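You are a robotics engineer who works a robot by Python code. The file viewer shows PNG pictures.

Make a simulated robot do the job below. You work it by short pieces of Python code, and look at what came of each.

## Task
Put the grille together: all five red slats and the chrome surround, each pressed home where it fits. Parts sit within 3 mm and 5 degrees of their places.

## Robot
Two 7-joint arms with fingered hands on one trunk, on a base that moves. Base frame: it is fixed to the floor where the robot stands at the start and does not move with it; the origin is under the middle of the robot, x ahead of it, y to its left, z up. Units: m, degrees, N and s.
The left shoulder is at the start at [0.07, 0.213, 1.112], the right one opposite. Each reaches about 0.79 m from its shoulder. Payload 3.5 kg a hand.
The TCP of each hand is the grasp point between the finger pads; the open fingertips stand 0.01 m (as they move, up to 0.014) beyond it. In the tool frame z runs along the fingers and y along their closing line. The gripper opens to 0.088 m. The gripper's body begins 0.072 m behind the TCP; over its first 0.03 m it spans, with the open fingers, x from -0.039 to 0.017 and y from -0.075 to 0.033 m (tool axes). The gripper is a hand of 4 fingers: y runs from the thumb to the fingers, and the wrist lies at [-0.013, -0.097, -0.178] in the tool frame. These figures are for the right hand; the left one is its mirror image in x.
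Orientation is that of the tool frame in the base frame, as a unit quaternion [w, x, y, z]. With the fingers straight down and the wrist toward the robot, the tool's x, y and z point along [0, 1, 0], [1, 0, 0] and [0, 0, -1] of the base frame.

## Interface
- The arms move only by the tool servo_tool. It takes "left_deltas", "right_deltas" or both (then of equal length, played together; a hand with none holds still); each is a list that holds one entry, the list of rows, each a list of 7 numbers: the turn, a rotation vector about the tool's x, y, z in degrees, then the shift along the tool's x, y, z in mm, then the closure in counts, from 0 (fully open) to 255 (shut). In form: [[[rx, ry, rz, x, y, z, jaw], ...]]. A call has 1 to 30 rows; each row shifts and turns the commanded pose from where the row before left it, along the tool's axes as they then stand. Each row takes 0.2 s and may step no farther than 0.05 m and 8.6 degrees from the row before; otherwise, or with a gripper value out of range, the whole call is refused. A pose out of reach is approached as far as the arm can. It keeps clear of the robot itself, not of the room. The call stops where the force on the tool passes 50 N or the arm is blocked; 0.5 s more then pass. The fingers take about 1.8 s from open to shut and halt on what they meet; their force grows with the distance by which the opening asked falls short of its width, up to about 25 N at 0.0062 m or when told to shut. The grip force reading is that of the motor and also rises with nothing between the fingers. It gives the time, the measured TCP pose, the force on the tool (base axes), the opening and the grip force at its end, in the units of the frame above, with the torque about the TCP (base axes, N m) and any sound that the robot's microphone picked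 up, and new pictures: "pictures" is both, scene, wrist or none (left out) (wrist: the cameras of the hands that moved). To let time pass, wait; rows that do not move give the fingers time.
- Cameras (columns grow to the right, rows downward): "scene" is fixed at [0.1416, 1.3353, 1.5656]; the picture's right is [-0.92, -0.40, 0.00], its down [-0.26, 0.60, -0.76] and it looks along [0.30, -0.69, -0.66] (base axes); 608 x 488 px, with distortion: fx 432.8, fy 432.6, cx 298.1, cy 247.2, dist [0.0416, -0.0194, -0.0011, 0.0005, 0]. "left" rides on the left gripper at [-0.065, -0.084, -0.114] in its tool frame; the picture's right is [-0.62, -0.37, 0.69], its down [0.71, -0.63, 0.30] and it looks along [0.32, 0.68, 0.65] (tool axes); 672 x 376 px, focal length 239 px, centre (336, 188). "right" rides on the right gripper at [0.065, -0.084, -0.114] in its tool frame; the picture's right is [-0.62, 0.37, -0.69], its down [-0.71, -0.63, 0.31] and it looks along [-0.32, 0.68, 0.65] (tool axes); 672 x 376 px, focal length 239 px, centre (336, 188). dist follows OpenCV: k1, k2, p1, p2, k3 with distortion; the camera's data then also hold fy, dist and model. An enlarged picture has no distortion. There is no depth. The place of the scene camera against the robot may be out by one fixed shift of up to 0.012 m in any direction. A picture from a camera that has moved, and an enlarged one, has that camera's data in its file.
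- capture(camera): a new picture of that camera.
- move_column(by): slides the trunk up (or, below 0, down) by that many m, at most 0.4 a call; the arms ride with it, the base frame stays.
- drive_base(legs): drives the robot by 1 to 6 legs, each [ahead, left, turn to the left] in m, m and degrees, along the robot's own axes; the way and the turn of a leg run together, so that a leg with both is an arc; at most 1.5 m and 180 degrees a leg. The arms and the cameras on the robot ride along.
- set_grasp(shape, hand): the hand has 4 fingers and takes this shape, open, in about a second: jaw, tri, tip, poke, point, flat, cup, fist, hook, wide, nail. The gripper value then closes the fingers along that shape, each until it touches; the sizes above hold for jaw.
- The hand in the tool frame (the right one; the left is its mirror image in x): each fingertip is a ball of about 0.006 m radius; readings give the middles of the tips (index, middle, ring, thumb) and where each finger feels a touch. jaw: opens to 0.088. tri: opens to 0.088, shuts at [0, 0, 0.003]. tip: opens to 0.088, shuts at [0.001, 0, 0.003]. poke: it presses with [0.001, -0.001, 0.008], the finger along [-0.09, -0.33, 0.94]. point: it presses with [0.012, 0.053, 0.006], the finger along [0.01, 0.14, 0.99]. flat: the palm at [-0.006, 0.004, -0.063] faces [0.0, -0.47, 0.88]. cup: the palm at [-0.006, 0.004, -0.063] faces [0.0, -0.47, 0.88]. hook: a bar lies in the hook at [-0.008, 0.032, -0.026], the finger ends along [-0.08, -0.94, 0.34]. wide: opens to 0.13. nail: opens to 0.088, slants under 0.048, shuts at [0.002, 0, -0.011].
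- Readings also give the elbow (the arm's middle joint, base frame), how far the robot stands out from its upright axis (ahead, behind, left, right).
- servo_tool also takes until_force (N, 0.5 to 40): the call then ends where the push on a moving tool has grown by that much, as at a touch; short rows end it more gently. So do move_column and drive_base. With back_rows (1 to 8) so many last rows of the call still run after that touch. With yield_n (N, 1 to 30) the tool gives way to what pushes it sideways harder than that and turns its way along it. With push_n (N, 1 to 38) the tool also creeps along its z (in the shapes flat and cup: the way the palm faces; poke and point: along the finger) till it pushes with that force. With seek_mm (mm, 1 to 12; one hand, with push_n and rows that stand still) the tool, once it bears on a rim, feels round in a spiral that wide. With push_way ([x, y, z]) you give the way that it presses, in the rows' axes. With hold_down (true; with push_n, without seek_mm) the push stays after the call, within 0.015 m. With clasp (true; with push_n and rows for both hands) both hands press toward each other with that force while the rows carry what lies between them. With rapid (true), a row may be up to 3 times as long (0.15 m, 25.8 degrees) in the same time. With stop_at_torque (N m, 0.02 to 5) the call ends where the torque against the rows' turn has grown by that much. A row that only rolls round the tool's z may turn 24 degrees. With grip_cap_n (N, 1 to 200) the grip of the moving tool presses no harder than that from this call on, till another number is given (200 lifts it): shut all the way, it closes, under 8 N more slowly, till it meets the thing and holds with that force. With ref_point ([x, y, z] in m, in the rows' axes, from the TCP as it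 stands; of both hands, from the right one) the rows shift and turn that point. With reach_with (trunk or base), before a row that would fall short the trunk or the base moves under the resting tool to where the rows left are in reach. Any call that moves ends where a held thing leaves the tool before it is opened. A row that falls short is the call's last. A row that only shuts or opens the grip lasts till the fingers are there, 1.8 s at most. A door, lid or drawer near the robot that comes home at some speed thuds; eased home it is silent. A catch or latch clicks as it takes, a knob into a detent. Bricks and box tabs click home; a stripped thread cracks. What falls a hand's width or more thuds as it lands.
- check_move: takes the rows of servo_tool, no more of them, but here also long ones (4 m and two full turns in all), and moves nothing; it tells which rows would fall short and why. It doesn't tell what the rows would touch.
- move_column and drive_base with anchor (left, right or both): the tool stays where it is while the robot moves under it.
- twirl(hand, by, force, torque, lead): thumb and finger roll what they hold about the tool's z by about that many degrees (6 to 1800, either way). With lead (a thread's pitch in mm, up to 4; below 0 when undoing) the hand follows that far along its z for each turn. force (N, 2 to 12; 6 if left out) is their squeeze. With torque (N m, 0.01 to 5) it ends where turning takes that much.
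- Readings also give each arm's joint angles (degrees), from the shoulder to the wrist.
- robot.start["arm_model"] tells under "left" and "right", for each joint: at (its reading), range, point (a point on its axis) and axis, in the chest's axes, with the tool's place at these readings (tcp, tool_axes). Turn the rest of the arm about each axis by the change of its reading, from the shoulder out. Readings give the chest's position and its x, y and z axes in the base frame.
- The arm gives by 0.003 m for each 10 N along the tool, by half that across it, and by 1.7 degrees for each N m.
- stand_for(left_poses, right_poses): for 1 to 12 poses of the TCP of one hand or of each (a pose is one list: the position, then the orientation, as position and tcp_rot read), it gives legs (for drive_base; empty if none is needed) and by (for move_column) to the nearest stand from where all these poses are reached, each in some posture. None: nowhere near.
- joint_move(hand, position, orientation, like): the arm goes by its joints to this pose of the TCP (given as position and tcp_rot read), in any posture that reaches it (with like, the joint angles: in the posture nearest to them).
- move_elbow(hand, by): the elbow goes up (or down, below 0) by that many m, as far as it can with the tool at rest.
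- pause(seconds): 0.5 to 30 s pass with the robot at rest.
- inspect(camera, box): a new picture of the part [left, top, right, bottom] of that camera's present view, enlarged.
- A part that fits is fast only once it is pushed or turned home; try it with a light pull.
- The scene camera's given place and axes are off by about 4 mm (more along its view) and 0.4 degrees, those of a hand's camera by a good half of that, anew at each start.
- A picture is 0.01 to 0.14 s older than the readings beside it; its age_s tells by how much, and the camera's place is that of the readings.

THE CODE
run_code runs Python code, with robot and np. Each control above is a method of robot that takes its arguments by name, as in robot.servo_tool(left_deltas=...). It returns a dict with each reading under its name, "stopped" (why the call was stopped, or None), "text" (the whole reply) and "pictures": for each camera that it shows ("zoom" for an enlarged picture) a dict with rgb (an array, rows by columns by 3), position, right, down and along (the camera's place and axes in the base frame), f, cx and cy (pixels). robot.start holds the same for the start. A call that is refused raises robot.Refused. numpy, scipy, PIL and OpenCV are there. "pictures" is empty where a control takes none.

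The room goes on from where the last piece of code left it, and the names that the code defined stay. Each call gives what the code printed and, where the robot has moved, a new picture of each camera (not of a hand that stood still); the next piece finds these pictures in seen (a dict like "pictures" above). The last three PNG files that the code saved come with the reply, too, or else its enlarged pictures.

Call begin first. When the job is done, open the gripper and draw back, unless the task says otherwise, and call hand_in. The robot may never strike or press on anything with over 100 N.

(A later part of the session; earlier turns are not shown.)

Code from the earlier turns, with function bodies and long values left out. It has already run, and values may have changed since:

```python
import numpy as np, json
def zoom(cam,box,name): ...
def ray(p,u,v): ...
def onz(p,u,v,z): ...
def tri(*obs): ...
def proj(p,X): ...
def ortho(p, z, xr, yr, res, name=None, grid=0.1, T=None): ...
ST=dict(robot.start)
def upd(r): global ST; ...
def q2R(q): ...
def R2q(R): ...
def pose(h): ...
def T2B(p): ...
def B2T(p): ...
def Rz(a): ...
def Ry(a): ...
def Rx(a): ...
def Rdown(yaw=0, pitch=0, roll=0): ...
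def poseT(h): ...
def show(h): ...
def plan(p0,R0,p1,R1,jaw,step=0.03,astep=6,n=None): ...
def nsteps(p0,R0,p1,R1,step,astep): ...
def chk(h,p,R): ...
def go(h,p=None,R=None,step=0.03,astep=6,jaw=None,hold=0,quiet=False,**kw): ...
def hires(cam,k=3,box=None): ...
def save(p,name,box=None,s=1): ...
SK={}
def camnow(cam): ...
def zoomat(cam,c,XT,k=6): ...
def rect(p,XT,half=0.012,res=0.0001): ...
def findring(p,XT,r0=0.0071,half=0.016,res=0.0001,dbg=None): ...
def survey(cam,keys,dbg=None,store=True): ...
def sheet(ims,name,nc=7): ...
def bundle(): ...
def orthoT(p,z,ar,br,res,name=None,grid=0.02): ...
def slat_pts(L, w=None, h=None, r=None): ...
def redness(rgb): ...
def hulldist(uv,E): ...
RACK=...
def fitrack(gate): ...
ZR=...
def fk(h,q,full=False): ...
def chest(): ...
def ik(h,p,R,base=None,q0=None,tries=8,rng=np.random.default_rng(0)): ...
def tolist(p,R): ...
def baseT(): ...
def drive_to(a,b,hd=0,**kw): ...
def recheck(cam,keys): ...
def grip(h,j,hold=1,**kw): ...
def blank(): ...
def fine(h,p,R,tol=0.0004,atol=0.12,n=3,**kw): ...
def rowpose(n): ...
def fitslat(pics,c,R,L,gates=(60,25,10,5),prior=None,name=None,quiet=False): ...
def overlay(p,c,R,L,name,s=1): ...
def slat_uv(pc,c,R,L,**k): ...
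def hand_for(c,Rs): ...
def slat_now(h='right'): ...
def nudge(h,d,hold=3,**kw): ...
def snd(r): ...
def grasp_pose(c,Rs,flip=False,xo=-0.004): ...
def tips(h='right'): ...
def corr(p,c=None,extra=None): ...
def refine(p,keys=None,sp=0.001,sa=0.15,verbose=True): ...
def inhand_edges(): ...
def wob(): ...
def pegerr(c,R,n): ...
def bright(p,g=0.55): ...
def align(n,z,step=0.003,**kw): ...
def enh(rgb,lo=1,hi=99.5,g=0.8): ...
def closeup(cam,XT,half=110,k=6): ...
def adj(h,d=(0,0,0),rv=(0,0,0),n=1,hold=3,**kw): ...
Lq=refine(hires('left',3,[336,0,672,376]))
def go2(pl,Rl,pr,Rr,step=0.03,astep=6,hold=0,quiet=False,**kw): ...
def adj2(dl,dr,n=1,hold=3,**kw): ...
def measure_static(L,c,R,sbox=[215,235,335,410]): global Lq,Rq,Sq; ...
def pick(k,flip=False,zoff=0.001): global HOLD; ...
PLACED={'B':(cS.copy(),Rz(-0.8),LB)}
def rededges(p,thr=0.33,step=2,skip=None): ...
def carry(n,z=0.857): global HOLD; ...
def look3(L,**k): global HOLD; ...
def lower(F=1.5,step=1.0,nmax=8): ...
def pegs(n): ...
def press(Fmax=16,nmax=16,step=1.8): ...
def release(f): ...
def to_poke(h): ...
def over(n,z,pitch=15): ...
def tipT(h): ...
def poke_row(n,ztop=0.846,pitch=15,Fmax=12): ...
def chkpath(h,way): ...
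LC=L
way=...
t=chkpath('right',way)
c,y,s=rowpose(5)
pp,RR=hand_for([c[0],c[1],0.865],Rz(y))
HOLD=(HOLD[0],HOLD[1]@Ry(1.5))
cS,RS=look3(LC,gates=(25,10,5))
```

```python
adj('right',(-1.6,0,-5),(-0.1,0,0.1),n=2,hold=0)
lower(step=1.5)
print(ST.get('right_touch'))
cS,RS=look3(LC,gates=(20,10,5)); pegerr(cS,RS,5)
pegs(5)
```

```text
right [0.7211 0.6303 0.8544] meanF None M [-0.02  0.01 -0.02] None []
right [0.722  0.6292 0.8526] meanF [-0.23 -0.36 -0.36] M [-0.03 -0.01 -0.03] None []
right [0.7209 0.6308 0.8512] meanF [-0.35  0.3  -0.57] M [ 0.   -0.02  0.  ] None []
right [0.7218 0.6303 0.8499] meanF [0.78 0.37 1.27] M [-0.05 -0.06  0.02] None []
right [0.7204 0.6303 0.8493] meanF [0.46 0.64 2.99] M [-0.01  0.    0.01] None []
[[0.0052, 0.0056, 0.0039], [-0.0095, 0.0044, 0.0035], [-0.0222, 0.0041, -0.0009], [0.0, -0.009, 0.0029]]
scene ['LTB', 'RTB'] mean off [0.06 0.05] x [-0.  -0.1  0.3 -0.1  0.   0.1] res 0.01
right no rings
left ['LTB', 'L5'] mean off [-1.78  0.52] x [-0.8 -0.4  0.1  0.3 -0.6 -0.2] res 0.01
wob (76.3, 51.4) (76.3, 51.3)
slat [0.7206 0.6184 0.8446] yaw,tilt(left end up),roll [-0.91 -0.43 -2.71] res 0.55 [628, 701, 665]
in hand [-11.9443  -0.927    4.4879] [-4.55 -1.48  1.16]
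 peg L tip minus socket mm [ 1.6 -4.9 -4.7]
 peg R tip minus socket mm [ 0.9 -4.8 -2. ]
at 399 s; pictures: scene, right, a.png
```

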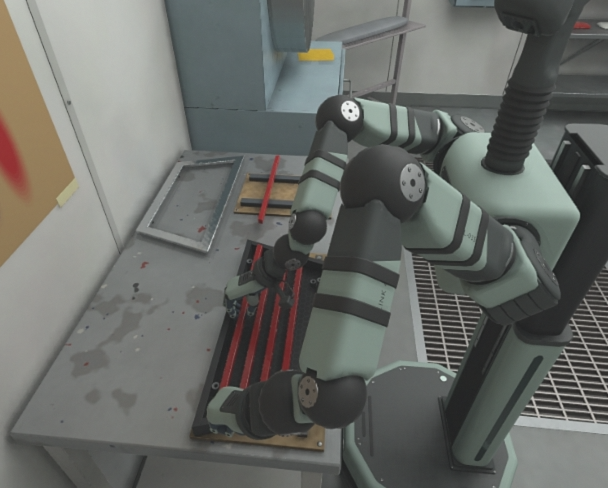

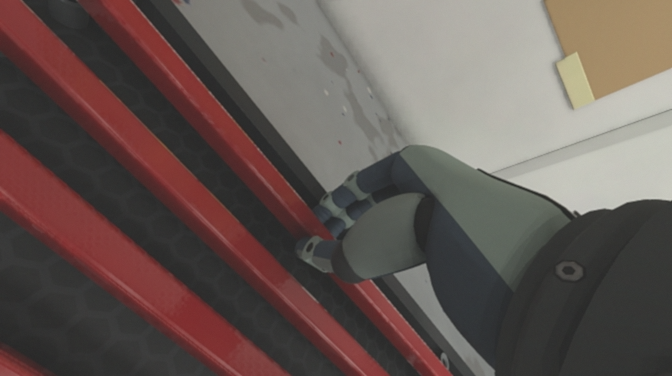

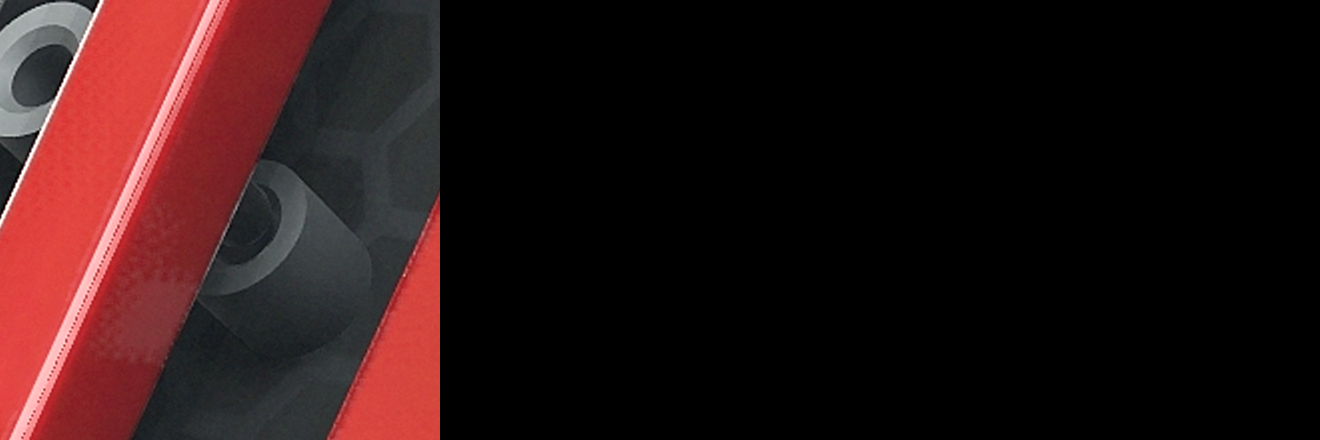

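```python
f=press(Fmax=10)
print(ST.get('right_touch'))
HOLD=(np.array([-0.0065,HOLD[0][1],HOLD[0][2]]),HOLD[1])
cS,RS=look3(LC,gates=(20,10,5)); pegerr(cS,RS,5)
sheet([closeup('left',SK['L5']),closeup('scene',SK['R5']),closeup('scene',poseT('right')[0])],'a.png')
```

```text
right [0.7215 0.631  0.8482] meanF [1.06 0.3  5.1 ] M [-0.01 -0.03  0.02] None []
right [0.7223 0.6306 0.8482] meanF [0.32 0.7  6.68] M [-0.03  0.02 -0.02] None []
right [0.7226 0.631  0.8452] meanF [0.36 0.76 6.48] M [-0.01 -0.01 -0.03] None []
right [0.7218 0.6309 0.8449] meanF [0.18 0.45 8.75] M [-0.03  0.03 -0.01] None []
right [0.7221 0.6312 0.8443] meanF [-1.04 -0.24 10.29] M [-0.    0.05  0.01] None []
tips [[4.0, 8.7, 2.5], [-9.6, 8.6, 3.5], [-24.0, 9.9, -1.1], [0.1, -12.6, 1.6]] 10.2
[[0.0051, 0.0065, 0.0031], [-0.0093, 0.0057, 0.0034], None, [0.0001, -0.0089, 0.0042]]
scene ['LTB', 'RTB'] mean off [0.05 0.05] x [-0.  -0.2  0.4 -0.1  0.   0.1] res 0.02
right no rings
left ['LTB'] mean off [-1.88  0.5 ] x [-0.8 -0.4  0.1  0.3 -0.6 -0.2] res 0.01
wob (74.2, 52.9) (74.2, 52.8)
slat [0.7214 0.6257 0.8405] yaw,tilt(left end up),roll [-0.91 -0.49 -1.49] res 0.87 [632, 724, 630]
in hand [-5.4054 -1.3314  3.6444] [-4.53 -1.68  2.55]
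 peg L tip minus socket mm [ 1.9  2.5 -9.1]
 peg R tip minus socket mm [ 1.2  2.5 -6. ]
at 403 s; pictures: scene, right, a.png
```

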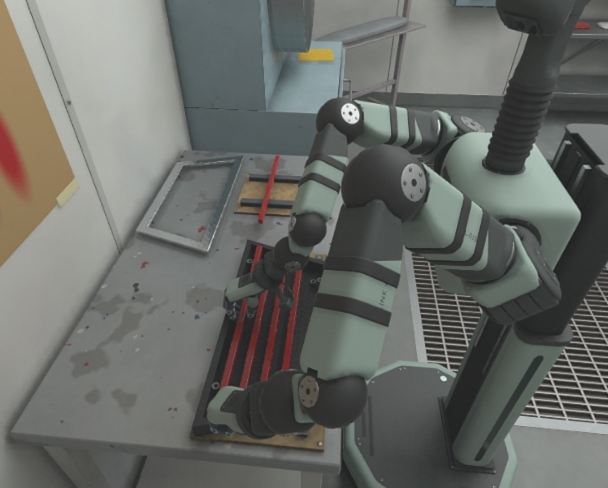

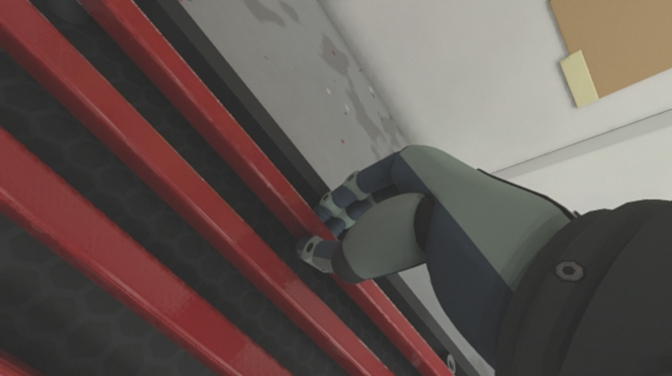

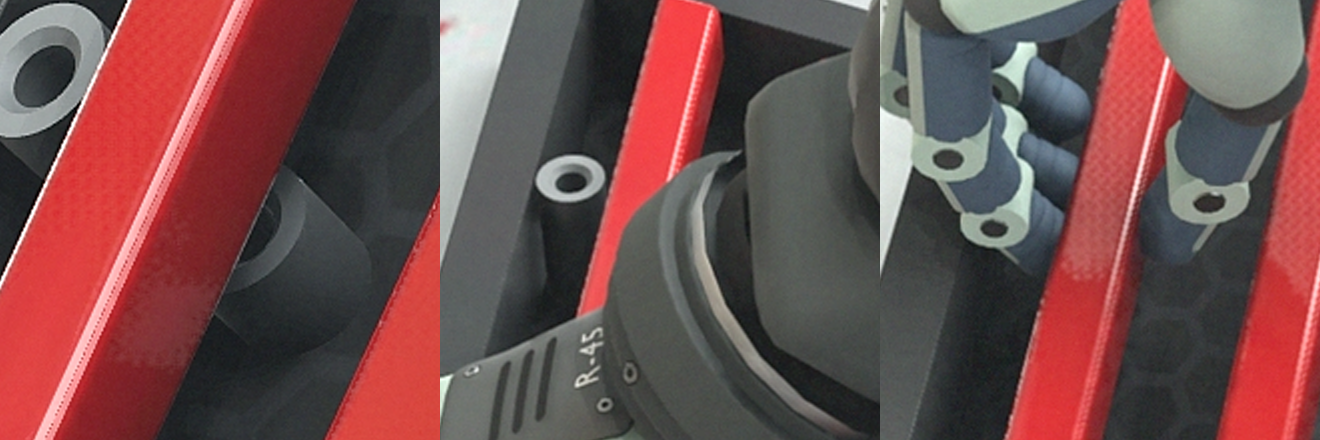

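```python
def release(f,j=190,da=0):
    adj('right',(0,0,min(8,0.5*f[2])),n=3,hold=2)
    r=grip('right',j,hold=1)
    adj('right',(da,0,12),n=3,hold=0)
    r=go('right',poseT('right')[0]+[0,0,0.05],step=0.015,jaw=150)
release(f,203,-0.5)
go2([0.62,0.90,0.94],Rdown(-25),[0.68,0.44,0.92],Rdown(0),quiet=True,hold=1)
cS,RS=measure_static(LC,np.array([*rowpose(5)[0][:2],0.840]),Rz(-0.8)); pegerr(cS,RS,5)
if abs(cS[0]-rowpose(5)[0][0])<0.0015 and cS[2]<0.843:
    to_poke('right'); poke_row(5,ztop=cS[2]+0.008)
blank()
```

```text
right [0.7218 0.6301 0.8451] meanF [-0.24 -0.08  2.4 ] M [-0.03  0.02  0.03] None []
right jaw 203 w 0.0168 gf 0.0 tips [[4.6, 13.7, 3.1], [-8.6, 11.8, 2.6], [-24.6, 15.0, -1.0], [0.7, -16.8, 3.3]] {'right_touch': [None, [-0.0095, 0.0221, 0.0029], None, None]} None
right [0.7214 0.6309 0.8579] meanF None M [0.03 0.   0.01] None []
right T [0.7215 0.6312 0.9075] yaw,pitch,roll [3.83 3.94 0.73] F [ 0.2 -0.2 -0.1] M [0.02 0.   0.  ] w 0.0349 gf 0.0 J [120.7, -13.1, 59.1, 88.1, 58.0, 9.8, 8.7]
scene ['RTB', 'R1', 'RTF'] mean off [0.05 0.02] x [-0.1 -0.   0.2 -0.   0.   0. ] res 0.03
left ['LTB', 'L1', 'LTF'] mean off [-1.57  0.4 ] x [-0.4 -0.6  1.3  0.4 -0.4 -0. ] res 0.02
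right ['R1'] mean off [-1.06 -0.58] x [-0.  -0.8  0.5  0.3  0.2  0.3] res 0.01
slat [0.7211 0.6236 0.8403] yaw,tilt(left end up),roll [-0.82 -0.15  0.72] res 0.44 [976, 528, 534]
 peg L tip minus socket mm [-0.3 -0.1 -8.2]
 peg R tip minus socket mm [-0.4 -0.1 -7.3]
right jaw 0 w 0.0826 gf 0.0 tips [[5.7, 47.5, 3.4], [-9.8, 50.1, 2.7], [-23.4, 50.4, 0.7], [0.6, -50.5, 1.0]] {} None
tips [[2.4, 0.6, 1.8], [-8.4, -2.9, -39.3], [-21.3, -5.1, -45.5], [4.2, -2.5, -33.8]] 0.2
l tcp z 0.8602 tip [0.7259 0.8019 0.8573] F [-0.1  0.2  0.2] | r tcp z 0.8613 tip [0.717  0.4454 0.8588] F [-0.1 -0.6  0.1] |  None []
l tcp z 0.8594 tip [0.7268 0.8026 0.8565] F [ 0.4 -0.6  0.2] | r tcp z 0.8586 tip [0.7156 0.4446 0.8561] F [-0.1 -0.2 -0.1] |  None []
l tcp z 0.8581 tip [0.7268 0.8035 0.8552] F [-0.  -0.1 -0.1] | r tcp z 0.8573 tip [0.717  0.4461 0.8548] F [ 0.3 -0.3 -0.3] |  None []
l tcp z 0.8564 tip [0.7273 0.8027 0.8535] F [0.1 0.3 0. ] | r tcp z 0.8563 tip [0.7186 0.445  0.8544] F [-0.1 -0.   1.2] |  None []
l tcp z 0.8546 tip [0.7283 0.8022 0.8519] F [ 0.9 -0.1  2.2] | r tcp z 0.8553 tip [0.7212 0.4457 0.853 ] F [-0.1  0.   4.6] |  None []
l tcp z 0.8543 tip [0.7285 0.8026 0.8516] F [1.6 0.7 5.1] | r tcp z 0.8543 tip [0.7211 0.4458 0.852 ] F [ 0.4 -0.5  7.9] |  None []
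l tcp z 0.8545 tip [0.727  0.802  0.8531] F [1.  0.3 7. ] | r tcp z 0.8526 tip [0.7186 0.4452 0.8513] F [ 1.6 -0.4  6.1] |  None []
l tcp z 0.8519 tip [0.7253 0.8037 0.8497] F [1.  0.7 5.6] | r tcp z 0.8507 tip [0.7125 0.4453 0.8498] F [ 2.7 -0.4  7.2] |  None []
l tcp z 0.8491 tip [0.7248 0.8037 0.8469] F [0.2 0.5 6.4] | r tcp z 0.8503 tip [0.7118 0.4463 0.8494] F [ 2.8 -1.9 10.1] |  None ['heard: snap']
l tcp z 0.8487 tip [0.7254 0.8017 0.846 ] F [-0.   0.2  8.1] | r tcp z 0.8504 tip [0.7112 0.447  0.8486] F [ 1.8 -0.4 12.2] |  None []
l tcp z 0.8689 tip [0.7267 0.8043 0.866 ] F [-1.1  0.4  0.4] | r tcp z 0.8682 tip [0.7182 0.4449 0.8654] F [-0.5  0.2  1.1] |  None []
at 432 s; pictures: scene, right, left, n.png
```

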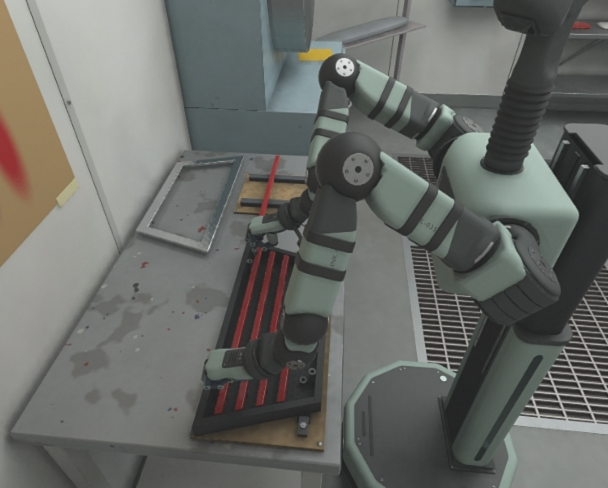

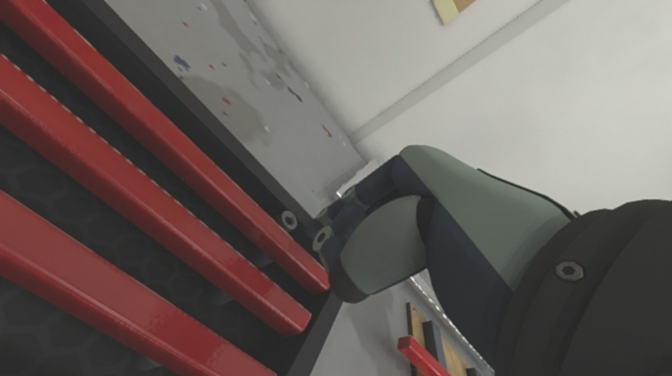

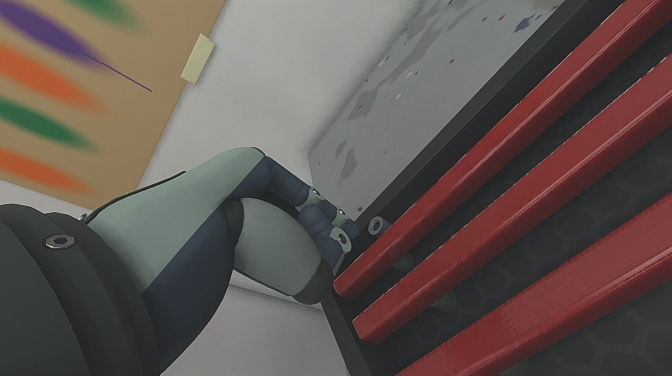

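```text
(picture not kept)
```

```python
go2([0.62,0.90,0.95],Rdown(-25),[0.68,0.44,0.93],Rdown(0),quiet=True,hold=1)
cS,RS=measure_static(LC,np.array([*rowpose(5)[0][:2],0.835]),Rz(-0.8)); pegerr(cS,RS,5)
PLACED['C']=(np.array([*rowpose(5)[0][:2],0.8342]),Rz(-0.8),LC)
go2([0.58,0.90,0.98],Rdown(-15),[0.66,0.36,0.97],Rdown(0),quiet=True)
upd(robot.set_grasp(shape='jaw',hand='right')); r=grip('right',150,hold=0)
drive_to(0.215,0.36)
a,b,y,L=RACK['D']; LD=L
RR=Rdown(y,0); c=np.array([a,b,ZR+0.0015]); pp=c-RR@np.array([-0.005,0,0.0025])
t=chkpath('right',[([0.69,0.13,0.95],Rdown(-90)),(pp+[0,0,0.08],RR),(pp,RR)]); print(t)
if 'every row' in t:
    go('right',[0.69,0.13,0.95],Rdown(-90))
    go('right',pp+[0,0,0.07],RR,hold=1)
    go('right',pp+[0,0,0.018],RR,step=0.01,hold=1)
blank()
```

```text
scene ['RTB', 'R1', 'RTF'] mean off [0.04 0.02] x [-0.  -0.   0.2 -0.   0.   0. ] res 0.03
left ['LTB', 'L1', 'LTF'] mean off [-0.02  0.93] x [ 0.3 -0.6  0.3  0.5  0.2 -0. ] res 0.02
right ['RTB', 'R1'] mean off [ 0.86 -1.21] x [-1.1 -0.2 -0.3 -0.6 -0.3  1. ] res 0.04
slat [0.7214 0.6221 0.8347] yaw,tilt(left end up),roll [-0.75  0.12  0.38] res 0.49 [977, 509, 541]
 peg L tip minus socket mm [ -0.1  -1.5 -13. ]
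 peg R tip minus socket mm [  0.1  -1.5 -13.7]
right jaw 150 w 0.0363 gf 0.0 tips [[5.6, 24.1, 3.4], [-9.4, 23.7, 2.8], [-22.4, 25.4, 1.2], [0.2, -23.4, 1.7]] {} None
base [ 0.2178  0.3583 -0.2   ] None
every row is in reach
right T [0.6909 0.1304 0.95  ] yaw,pitch,roll [-89.58   0.09  -0.13] F [ 0.1 -0.1 -0.6] M [ 0.03  0.01 -0.02] w 0.0367 gf 0.2 J [137.7, -1.9, 27.9, 100.7, 67.7, -33.8, 70.2]
right T [0.734  0.0889 0.9066] yaw,pitch,roll [179.41  -0.16   0.02] F [ 1.  -0.4 -0.8] M [ 0.02  0.   -0.02] w 0.0367 gf 0.1 J [107.5, -5.5, -11.4, 45.5, 49.1, -105.0, 126.0]
right T [0.7325 0.0901 0.8533] yaw,pitch,roll [179.41  -0.16   0.02] F [ 0.1 -0.  -0.1] M [-0.02 -0.    0.01] w 0.0367 gf 0.1 J [101.4, -3.4, -5.9, 42.7, 48.7, -98.9, 129.7]
at 450 s; pictures: scene, right, left, n.png
```

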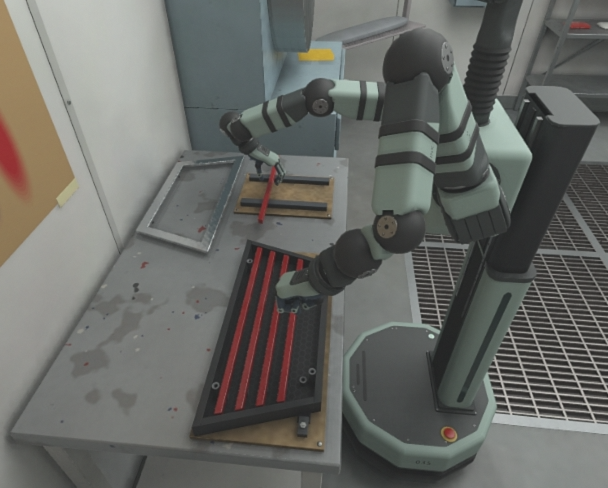

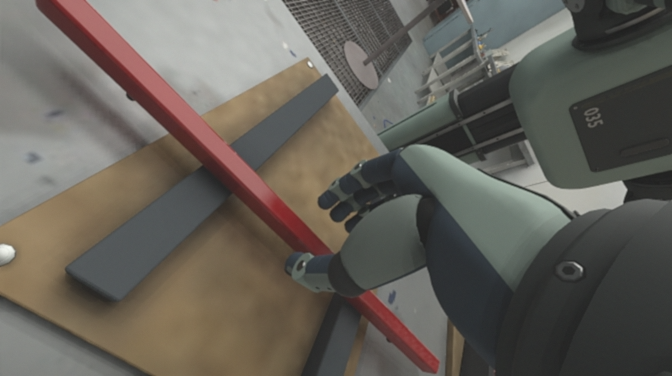

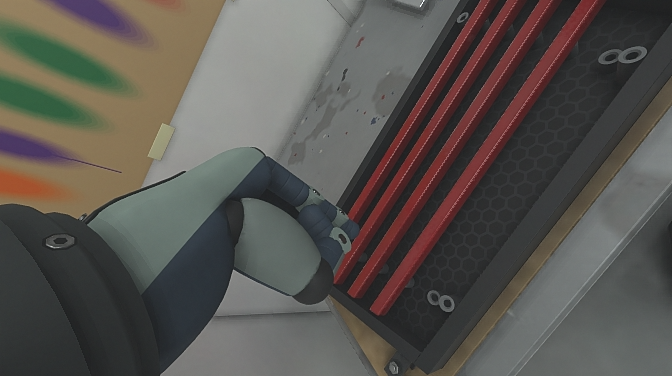

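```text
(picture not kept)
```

```python
r=go('right',pp,RR,step=0.005,hold=1,until_force=5)
assert not r['stopped']
r=grip('right',255,hold=2,grip_cap_n=8)
p,R=poseT('right'); HOLD=(R.T@(c-p),R.T@Rz(y)); print('hold',HOLD[0]*1000)
go('right',p+[0,0,0.03],R,step=0.008,quiet=True)
r=go('right',p+[0,0,0.07],R,step=0.015,hold=2); tips()
r=grip('right',255,hold=0,grip_cap_n=10)
way=[([0.70,0.10,0.93],Rdown(-135)),([0.69,0.12,0.94],Rdown(-90)),([0.69,0.14,0.94],Rdown(-45)),([0.67,0.18,0.94],Rdown(0))]
t=chkpath('right',way); print(t)
if 'every row' in t:
    for p_,R_ in way:
        r=go('right',p_,R_,astep=4,quiet=True)
        if r['stopped']: break
    tips()
    drive_to(0.19,0.54)
    c,y,s=rowpose(1); HOLD=(HOLD[0]+[-0.001,-0.001,0],HOLD[1]@Rz(-4.5))
    pp,RR=hand_for([c[0],c[1],0.91],Rz(y))
    print(chkpath('right',[(pp,RR),(pp-[0,0,0.075],RR)]))
    print(chk('left',[0.54,0.86,0.93],Rdown(-25,-8)).split('\n')[0])
```

```text
right T [0.7332 0.0913 0.8366] yaw,pitch,roll [179.41  -0.     0.  ] F [ 0.1 -0.  -0.8] M [ 0.01 -0.03 -0.01] w 0.0367 gf 0.0 J [98.9, -3.1, -4.9, 40.8, 48.6, -97.8, 130.5]
right jaw 255 w 0.0088 gf 8.8 tips [[5.2, 10.2, 3.2], [-9.3, 7.9, 4.6], [-22.8, 7.8, -0.3], [1.2, -13.5, 2.9]] {'right_touch': [[0.0065, 0.006, 0.0029], [-0.0088, 0.0041, 0.0036], [-0.0215, 0.0029, -0.0001], [-0.0003, -0.008, 0.0022]]} None
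hold [-4.2076  0.1064  3.1252]
right T [0.7349 0.0919 0.9062] yaw,pitch,roll [179.41  -0.16   0.02] F [ 0.4 -0.7 -1.2] M [-0.02  0.02 -0.02] w 0.0095 gf 7.6 J [108.2, -5.2, -9.8, 46.5, 47.1, -103.7, 128.7]
tips [[5.2, 10.2, 3.2], [-9.5, 8.2, 3.3], [-23.6, 7.3, -1.4], [1.2, -13.5, 2.9]] 7.6
right jaw 255 w 0.0077 gf 10.2 tips [[4.9, 9.3, 2.6], [-9.0, 8.3, 3.5], [-22.8, 7.0, -0.5], [-0.2, -12.5, 3.3]] {'right_touch': [[0.0059, 0.0065, 0.003], [-0.0074, 0.0037, 0.0026], [-0.0231, 0.0022, 0.0003], [-0.0005, -0.0098, 0.0021]]} None
every row is in reach
tips [[3.5, 8.4, 2.5], [-9.0, 8.3, 3.5], [-22.3, 6.0, 0.0], [0.4, -13.5, 2.9]] 10.3
base [ 0.1913  0.5404 -0.3   ] None
every row is in reach
every row is in reach
at 470 s; pictures: scene, right, left
```

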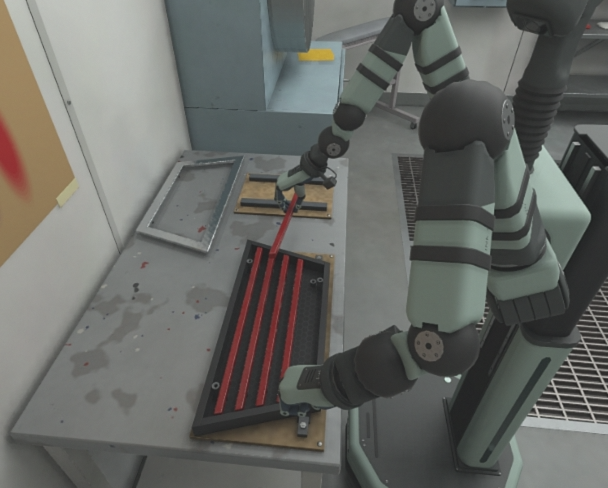

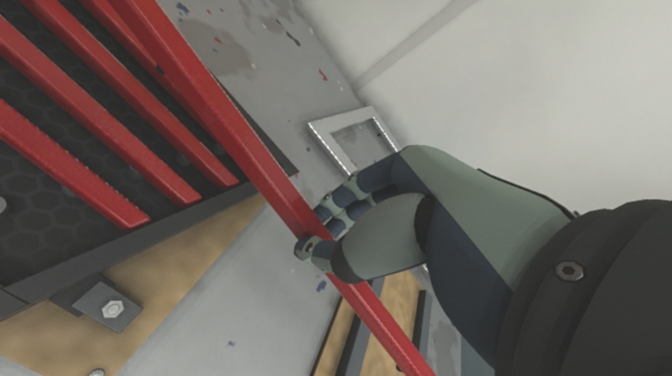

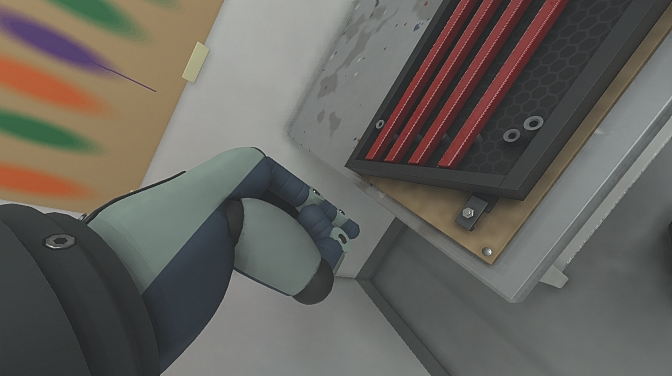

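```python
HOLD=(HOLD[0],HOLD[1]@Rz(-2.5))
go('left',[0.55,0.87,0.93],Rdown(-25,-8),quiet=True)
pp,RR=hand_for([c[0],c[1],0.91],Rz(y))
go('right',pp,RR,step=0.025); tips()
pp,RR=hand_for([c[0],c[1],0.867],Rz(y)); go('right',pp,RR,step=0.01,hold=1)
cS,RS=look3(LD); pegerr(cS,RS,1)
overlay(bright(Lq),cS,RS,LD,'a.png',0.7)
```

```text
right T [0.5764 0.6319 0.9118] yaw,pitch,roll [ 5.99 -0.23 -0.28] F [ 0.6  0.6 -1.1] M [0.   0.   0.04] w 0.008 gf 10.2 J [128.4, -14.6, 70.3, 112.4, 67.8, 8.2, 30.2]
tips [[3.5, 8.4, 2.5], [-8.0, 8.4, 3.5], [-22.3, 6.1, -0.2], [-0.1, -12.5, 3.0]] 10.2
right T [0.5786 0.6293 0.8721] yaw,pitch,roll [ 5.99 -0.23 -0.28] F [ 0.2 -0.5  0.3] M [-0.01 -0.04 -0.03] w 0.0095 gf 10.1 J [123.6, -17.7, 65.1, 111.5, 65.5, 13.6, 32.0]
scene no rings
right ['L1', 'LTF'] mean off [-0.6  -0.74] x [ 0.1 -0.6 -0.   0.3 -0.1  0.2] res 0.04
left ['L1', 'LTF'] mean off [-1.33 -0.6 ] x [-0.9  0.2  0.4 -0.2 -0.6 -0.1] res 0.01
wob (200.9, 77.8) (200.8, 77.7)
slat [0.5775 0.6257 0.8676] yaw,tilt(left end up),roll [-2.47  0.19  1.34] res 0.55 [514, 389, 313]
in hand [-3.4149 -1.4079  4.5532] [-8.45  0.51  1.16]
 peg L tip minus socket mm [ 4.5  0.6 19.9]
 peg R tip minus socket mm [-3.2  0.8 19.1]
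at 476 s; pictures: scene, right, left, a.png
```

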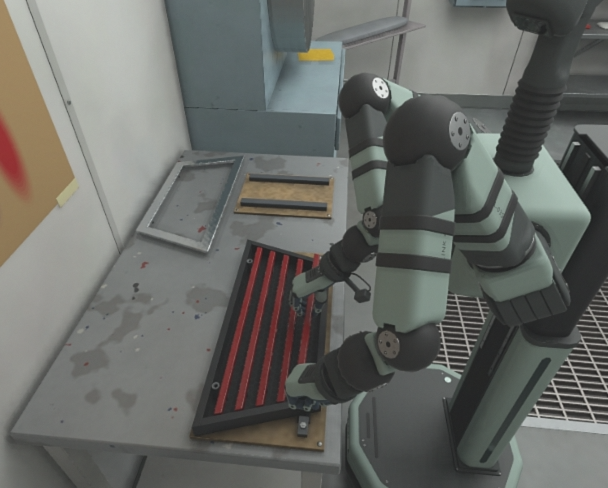

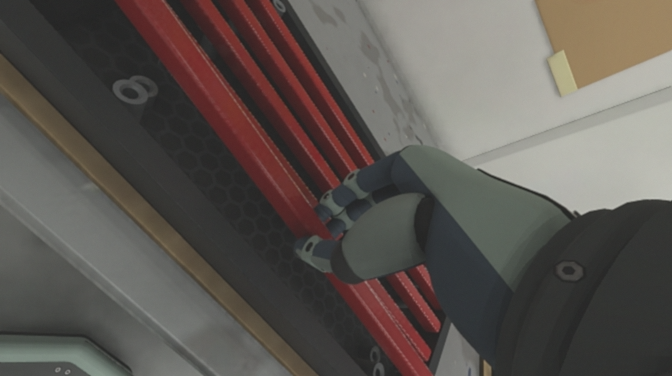

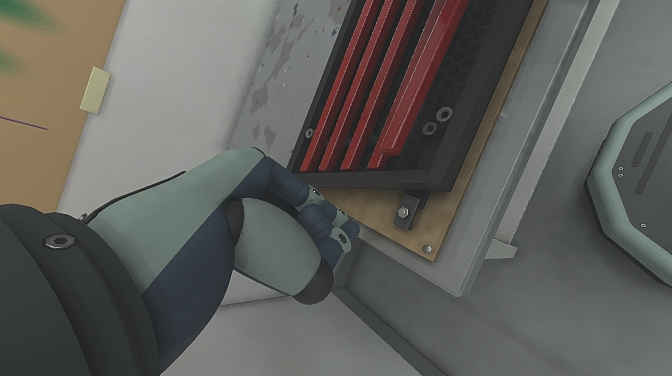

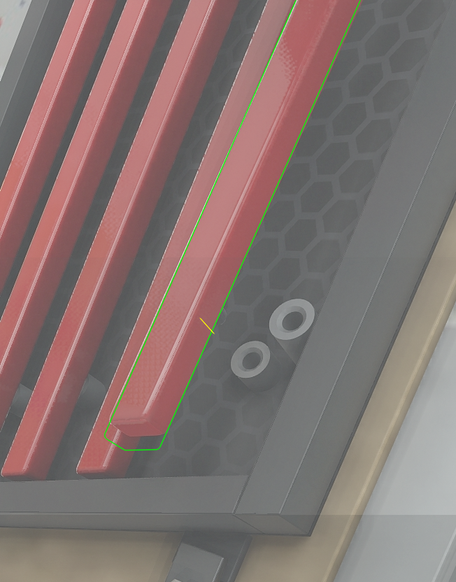

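```python
HOLD=(np.array([-0.0068,HOLD[0][1],HOLD[0][2]]),HOLD[1])
align(1,0.854)
cS,RS=look3(LD,gates=(25,12,6)); pegerr(cS,RS,1)
overlay(bright(Lq),cS,RS,LD,'b.png',0.7); pegs(1)
```

```text
right T [0.5773 0.6333 0.8586] yaw,pitch,roll [ 7.83 -0.89  0.12] F [ 1.2  0.7 -0.3] M [0.   0.01 0.  ] w 0.0094 gf 10.1 J [121.9, -18.2, 63.5, 110.6, 63.5, 15.2, 29.9]
scene no rings
right ['LTF'] mean off [-0.62  0.29] x [ 0.4 -0.   0.3 -0.   0.2  0.1] res 0.01
left ['L1', 'LTF'] mean off [-1.39 -0.53] x [-0.9  0.1  0.4 -0.1 -0.6 -0.1] res 0.01
wob (207.1, 86.7) (207.1, 86.7)
slat [0.5762 0.6254 0.854 ] yaw,tilt(left end up),roll [-0.24  0.89  0.59] res 0.71 [486, 426, 685]
in hand [-7.7061 -2.0754  4.6644] [-8.06  0.9  -0.31]
 peg L tip minus socket mm [-1.7  0.6  7.9]
 peg R tip minus socket mm [0.9 0.6 3.8]
at 477 s; pictures: scene, right, b.png, a.png
```

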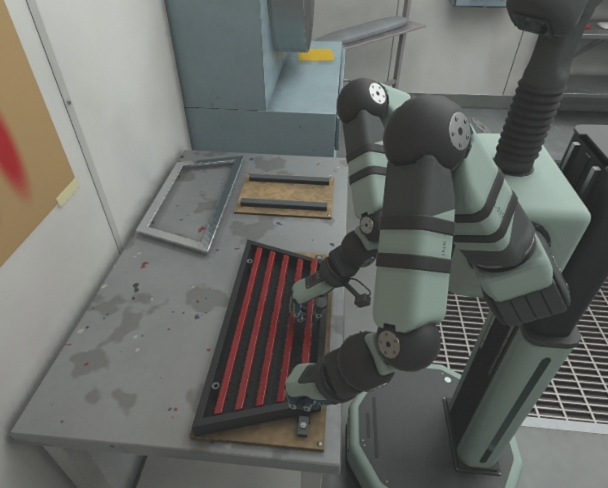

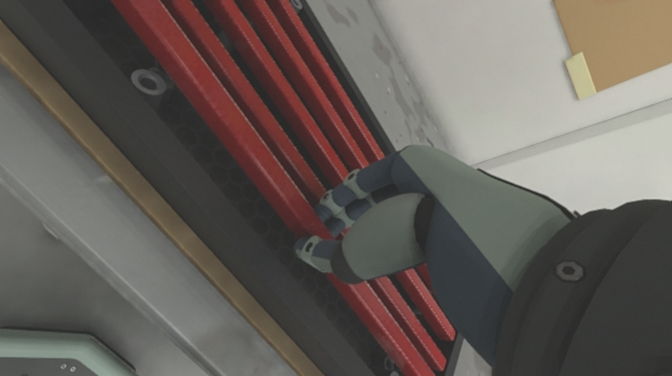

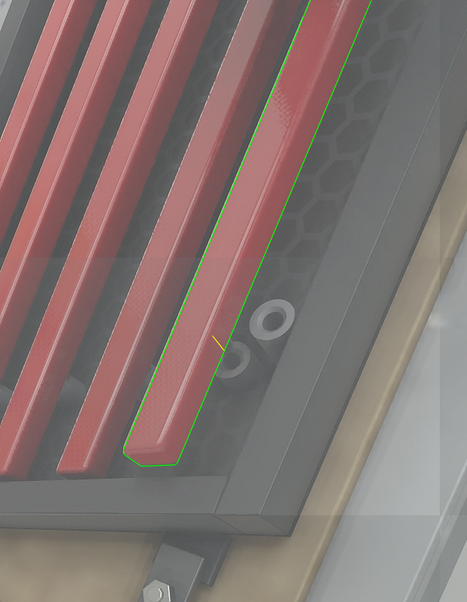

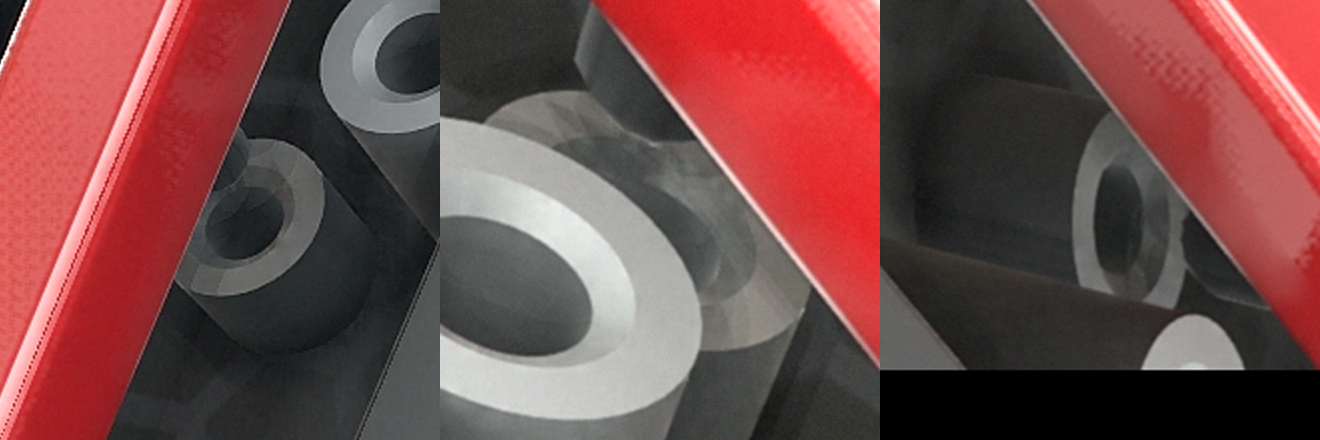

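```python
adj('right',(0.4,-0.4,-3.0),(-0.5,0,-0.5),n=2,hold=0)
lower(step=1.5)
cS,RS=look3(LD,gates=(20,10,5)); pegerr(cS,RS,1)
pegs(1)
```

```text
right [0.5772 0.6329 0.8552] meanF None M [-0.02 -0.   -0.02] None []
right [0.5778 0.6337 0.8538] meanF [-0.26 -0.14 -0.58] M [0.05 0.05 0.01] None []
right [0.5791 0.6335 0.8522] meanF [ 0.15 -0.02 -0.4 ] M [0.03 0.01 0.  ] None []
right [0.5772 0.6337 0.8496] meanF [ 0.4   0.69 -0.26] M [-0.03  0.01 -0.02] None []
right [0.5784 0.6329 0.8493] meanF [ 0.07 -0.35 -0.04] M [ 0.01 -0.   -0.04] None []
right [0.5782 0.6332 0.8481] meanF [0.11 0.01 2.08] M [ 0.    0.   -0.04] None []
scene no rings
right ['LTF'] mean off [-1.74  0.07] x [ 1.1 -0.5  0.5  0.1  0.4  0.3] res 0.02
left ['LTF'] mean off [-1.29 -0.63] x [-0.9  0.2  0.4 -0.2 -0.6 -0.1] res 0.01
wob (216.6, 91.3) (216.6, 91.3)
slat [0.5774 0.623  0.8449] yaw,tilt(left end up),roll [-0.84 -0.56 -5.9 ] res 0.76 [447, 630, 631]
in hand [-10.0294  -1.9652   3.3675] [-8.01  0.1  -6.85]
 peg L tip minus socket mm [ 3.3 -2.4 -4.3]
 peg R tip minus socket mm [ 3.1 -2.4 -1.7]
at 482 s; pictures: scene, right, a.png
```

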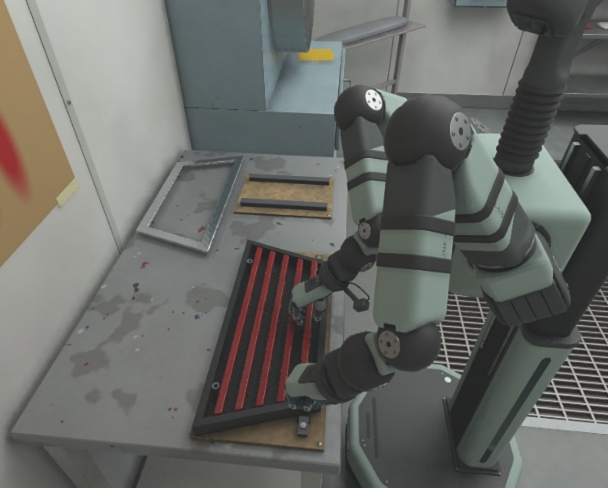

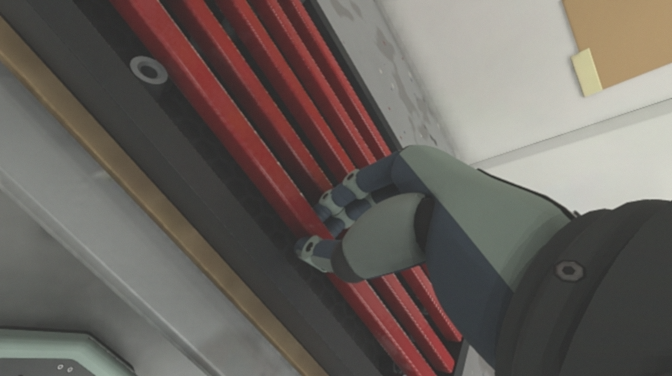

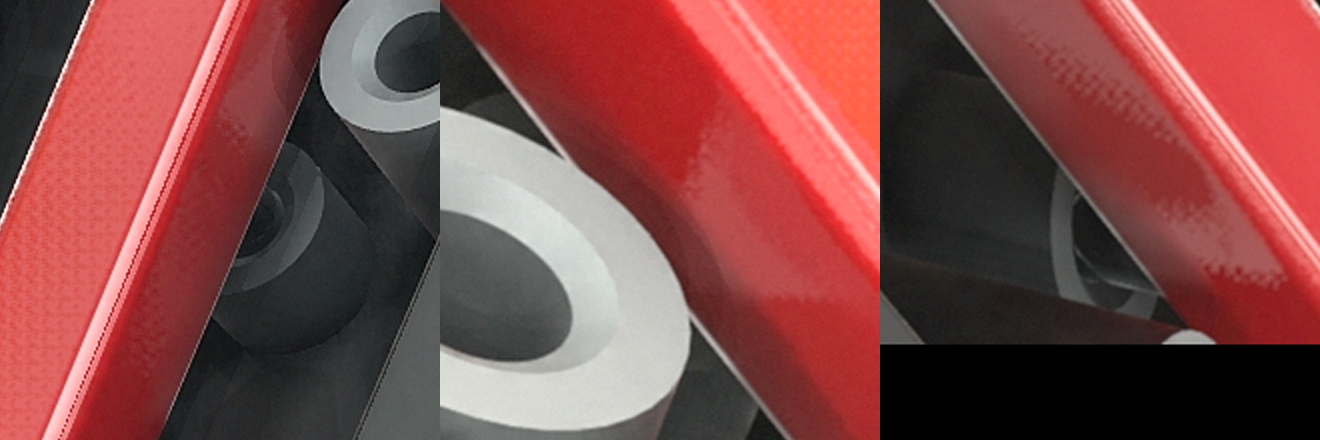

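```python
f=press(Fmax=11)
release(f,200,0.3)
go2([0.58,0.88,0.94],Rdown(-25,-5),[0.60,0.46,0.92],Rdown(0),quiet=True,hold=1)
cS,RS=measure_static(LD,np.array([*rowpose(1)[0][:2],0.839]),Rz(-0.8)); pegerr(cS,RS,1)
if abs(cS[0]-rowpose(1)[0][0])<0.0015 and cS[2]<0.843:
    to_poke('right'); poke_row(1,ztop=cS[2]+0.006,pitch=14)
blank()
```

```text
right [0.5783 0.6333 0.8473] meanF [0.75 0.16 3.91] M [ 0.01 -0.03  0.01] None []
right [0.5782 0.6337 0.8465] meanF [0.6  0.27 4.85] M [-0.01  0.   -0.02] None []
right [0.578  0.6335 0.8448] meanF [ 0.56 -0.38  6.25] M [-0.04 -0.01  0.  ] None []
right [0.5788 0.6324 0.8431] meanF [ 0.06 -0.61  9.25] M [-0.08  0.04  0.  ] None []
right [0.5787 0.6323 0.8429] meanF [-1.06  0.34 11.81] M [-0.02  0.07 -0.04] None []
tips [[4.7, 9.5, 2.3], [-9.9, 9.1, 3.2], [-23.4, 6.5, 0.0], [-0.3, -12.6, 3.6]] 9.5
right [0.5787 0.6329 0.8443] meanF [-0.76  1.94  0.44] M [ 0.   -0.02 -0.01] None []
right jaw 200 w 0.018 gf 0.0 tips [[3.6, 14.0, 2.7], [-9.4, 13.5, 2.5], [-23.4, 12.5, 0.1], [0.0, -18.1, 3.1]] {'right_touch': [None, [-0.0084, 0.0254, 0.001], None, None]} None
right [0.5789 0.6328 0.8556] meanF None M [ 0.02  0.   -0.03] None []
right T [0.579  0.6332 0.9063] yaw,pitch,roll [ 7.32 -0.9  -0.3 ] F [-0.5 -0.7  0.5] M [-0.    0.02  0.01] w 0.036 gf 0.0 J [126.1, -14.3, 70.3, 111.0, 68.0, 9.2, 27.4]
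scene ['RTB', 'RTF'] mean off [0.04 0.04] x [-0.1 -0.   0.2  0.   0.  -0. ] res 0.02
left ['LTF'] mean off [-0.47  0.08] x [-0.3 -0.1  0.1  0.  -0.2 -0.1] res 0.00
right ['RTF'] mean off [-0.84  0.23] x [ 0.4 -0.3  0.4  0.2  0.3  0. ] res 0.01
slat [0.5777 0.6249 0.8393] yaw,tilt(left end up),roll [-0.83 -0.2   1.78] res 0.58 [601, 433, 533]
 peg L tip minus socket mm [-0.2 -0.9 -9.2]
 peg R tip minus socket mm [-0.3 -0.9 -8.2]
right jaw 0 w 0.0817 gf 0.1 tips [[4.9, 48.3, 3.0], [-8.5, 50.0, 4.4], [-22.5, 50.9, 0.0], [0.1, -50.0, 1.6]] {} None
tips [[1.5, 0.6, 3.1], [-7.4, -2.6, -39.0], [-20.5, -5.1, -47.1], [3.7, -2.6, -34.3]] 0.1
left hand would fall short: row 3, 4 (row 3: joint 4 at its end (1 is at the shoulder); short by 0.029 m and 6.0 degrees; the last pose is in reach with the trunk moved by 0.05 m; with reach_with the robot looks for a place from which the rows are in reach)
at 500 s; pictures: scene, right, left, n.png
```

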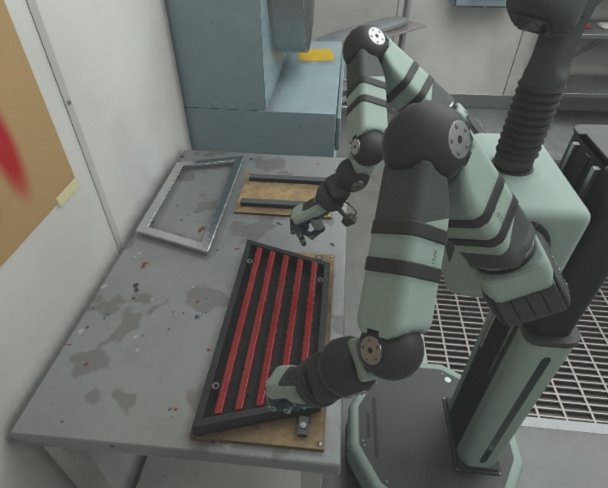

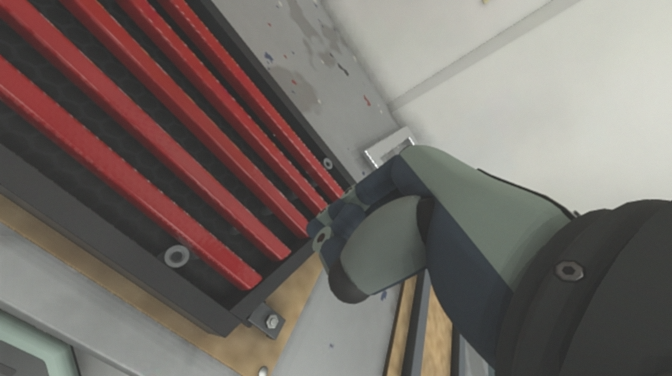

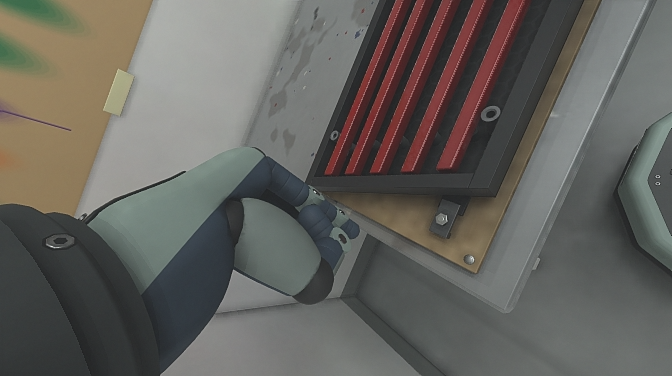

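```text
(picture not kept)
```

```python
drive_to(0.13,0.58)
poke_row(1,ztop=cS[2]+0.006,pitch=15)
blank()
```

```text
base [ 0.1275  0.58   -0.3   ] None
l tcp z 0.8581 tip [0.5808 0.7595 0.8552] F [-0.   0.2 -0.2] | r tcp z 0.8594 tip [0.5769 0.4909 0.8566] F [ 0.2  0.1 -0.3] |  None []
l tcp z 0.8557 tip [0.5806 0.7596 0.8528] F [-0.1 -0.5  0.1] | r tcp z 0.8568 tip [0.5758 0.4905 0.854 ] F [-0.1 -0.4  0.1] |  None []
l tcp z 0.8564 tip [0.5813 0.7605 0.8535] F [ 0.2 -0.2  1. ] | r tcp z 0.8551 tip [0.5759 0.4907 0.8523] F [-0.3 -0.1  2.2] |  None []
l tcp z 0.8546 tip [0.5814 0.7605 0.8517] F [0.1 0.  5. ] | r tcp z 0.8547 tip [0.5775 0.4915 0.8526] F [1.  0.2 5.2] |  None []
l tcp z 0.8527 tip [0.5809 0.7588 0.8502] F [0.3 0.5 8.1] | r tcp z 0.8530 tip [0.5765 0.491  0.8505] F [ 2.2 -0.5  8.1] |  None []
l tcp z 0.8513 tip [0.5815 0.7593 0.8488] F [0.2 0.1 5.6] | r tcp z 0.8523 tip [0.5766 0.4907 0.8499] F [ 1.5 -0.   5.8] |  None ['heard: snap']
l tcp z 0.8492 tip [0.5796 0.7605 0.8466] F [0.3 0.5 7.9] | r tcp z 0.8520 tip [0.5767 0.4908 0.8503] F [ 2.3 -1.2 10.1] |  None []
l tcp z 0.8491 tip [0.5795 0.7604 0.8465] F [-0.2  2.  12.2] | r tcp z 0.8501 tip [0.5739 0.4935 0.8474] F [ 2.7 -2.8 13.6] |  None []
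l tcp z 0.8686 tip [0.5797 0.76   0.866 ] F [-0.4  0.4  0.3] | r tcp z 0.8693 tip [0.5751 0.4925 0.8668] F [-0.2  1.2  0.9] |  None []
at 515 s; pictures: scene, right, left, n.png
```

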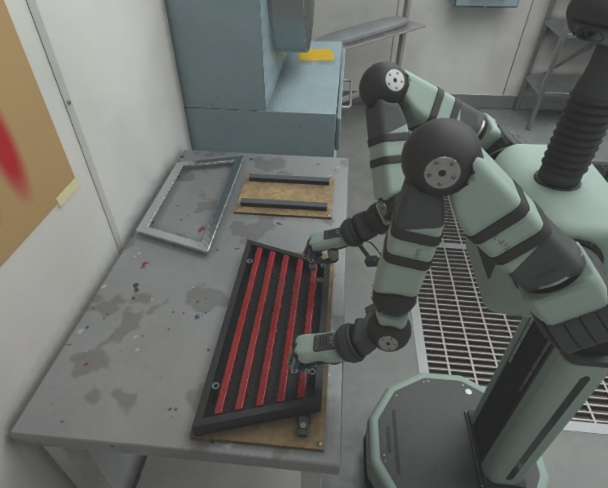

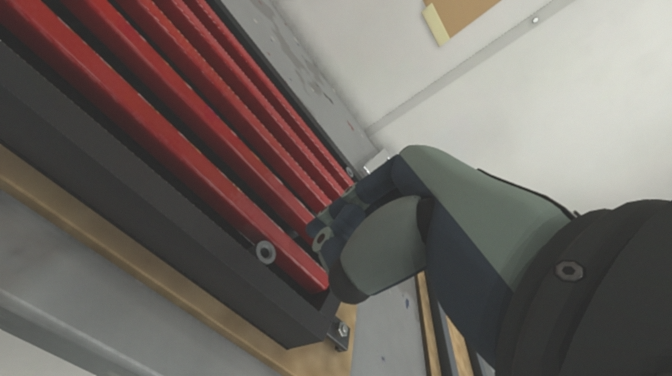

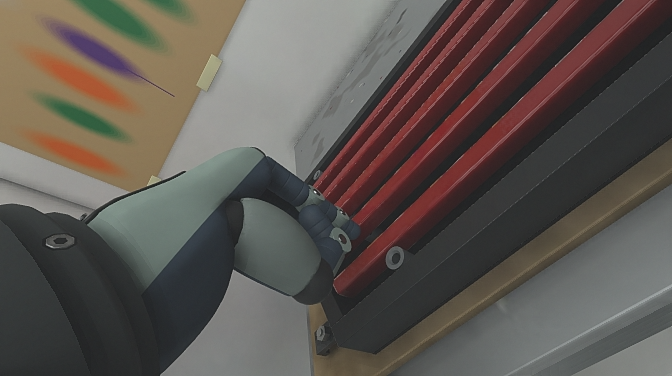

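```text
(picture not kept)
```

```python
PLACED['D']=(np.array([*rowpose(1)[0][:2],0.8342]),Rz(-0.8),LD)
go2([0.53,0.88,0.96],Rdown(-20,0),[0.58,0.42,0.95],Rdown(0),quiet=True,hold=1)
Sq=refine(hires('scene',6,[200,235,335,425])); Lq=refine(hires('left',3,[336,0,672,376])); Rq=refine(hires('right',3,[0,0,400,376]))
for k,(c,R,L) in PLACED.items():
    SKIP=k; print(k,end=' '); fitslat([Sq,Lq,Rq],c,R,L,gates=(10,5))
SKIP=None
save(Sq,'a.png')
```

```text
scene ['LTB', 'RTB', 'RTF'] mean off [0.02 0.05] x [-0.  -0.1  0.2 -0.   0.  -0. ] res 0.01
left ['LTB', 'LTF'] mean off [-2.37  0.24] x [-0.9 -0.4  0.4  0.5 -0.7  0. ] res 0.02
right ['RTB', 'RTF'] mean off [0.35 1.  ] x [ 0.3  0.6  0.1 -0.5  0.3  0. ] res 0.01
B slat [0.686  0.6232 0.8352] yaw,tilt(left end up),roll [-0.76  0.11  4.07] res 0.44 [962, 514, 617]
E slat [0.6501 0.6236 0.835 ] yaw,tilt(left end up),roll [-0.77  0.18  4.26] res 0.46 [917, 512, 647]
A slat [0.6135 0.6241 0.8347] yaw,tilt(left end up),roll [-0.82 -0.02  1.76] res 0.50 [867, 516, 735]
C slat [0.7213 0.6225 0.8351] yaw,tilt(left end up),roll [-0.76  0.1   0.38] res 0.47 [1008, 481, 573]
D slat [0.5773 0.6247 0.8348] yaw,tilt(left end up),roll [-0.79 -0.2   1.57] res 0.38 [789, 263, 652]
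at 517 s; pictures: scene, right, left, a.png
```

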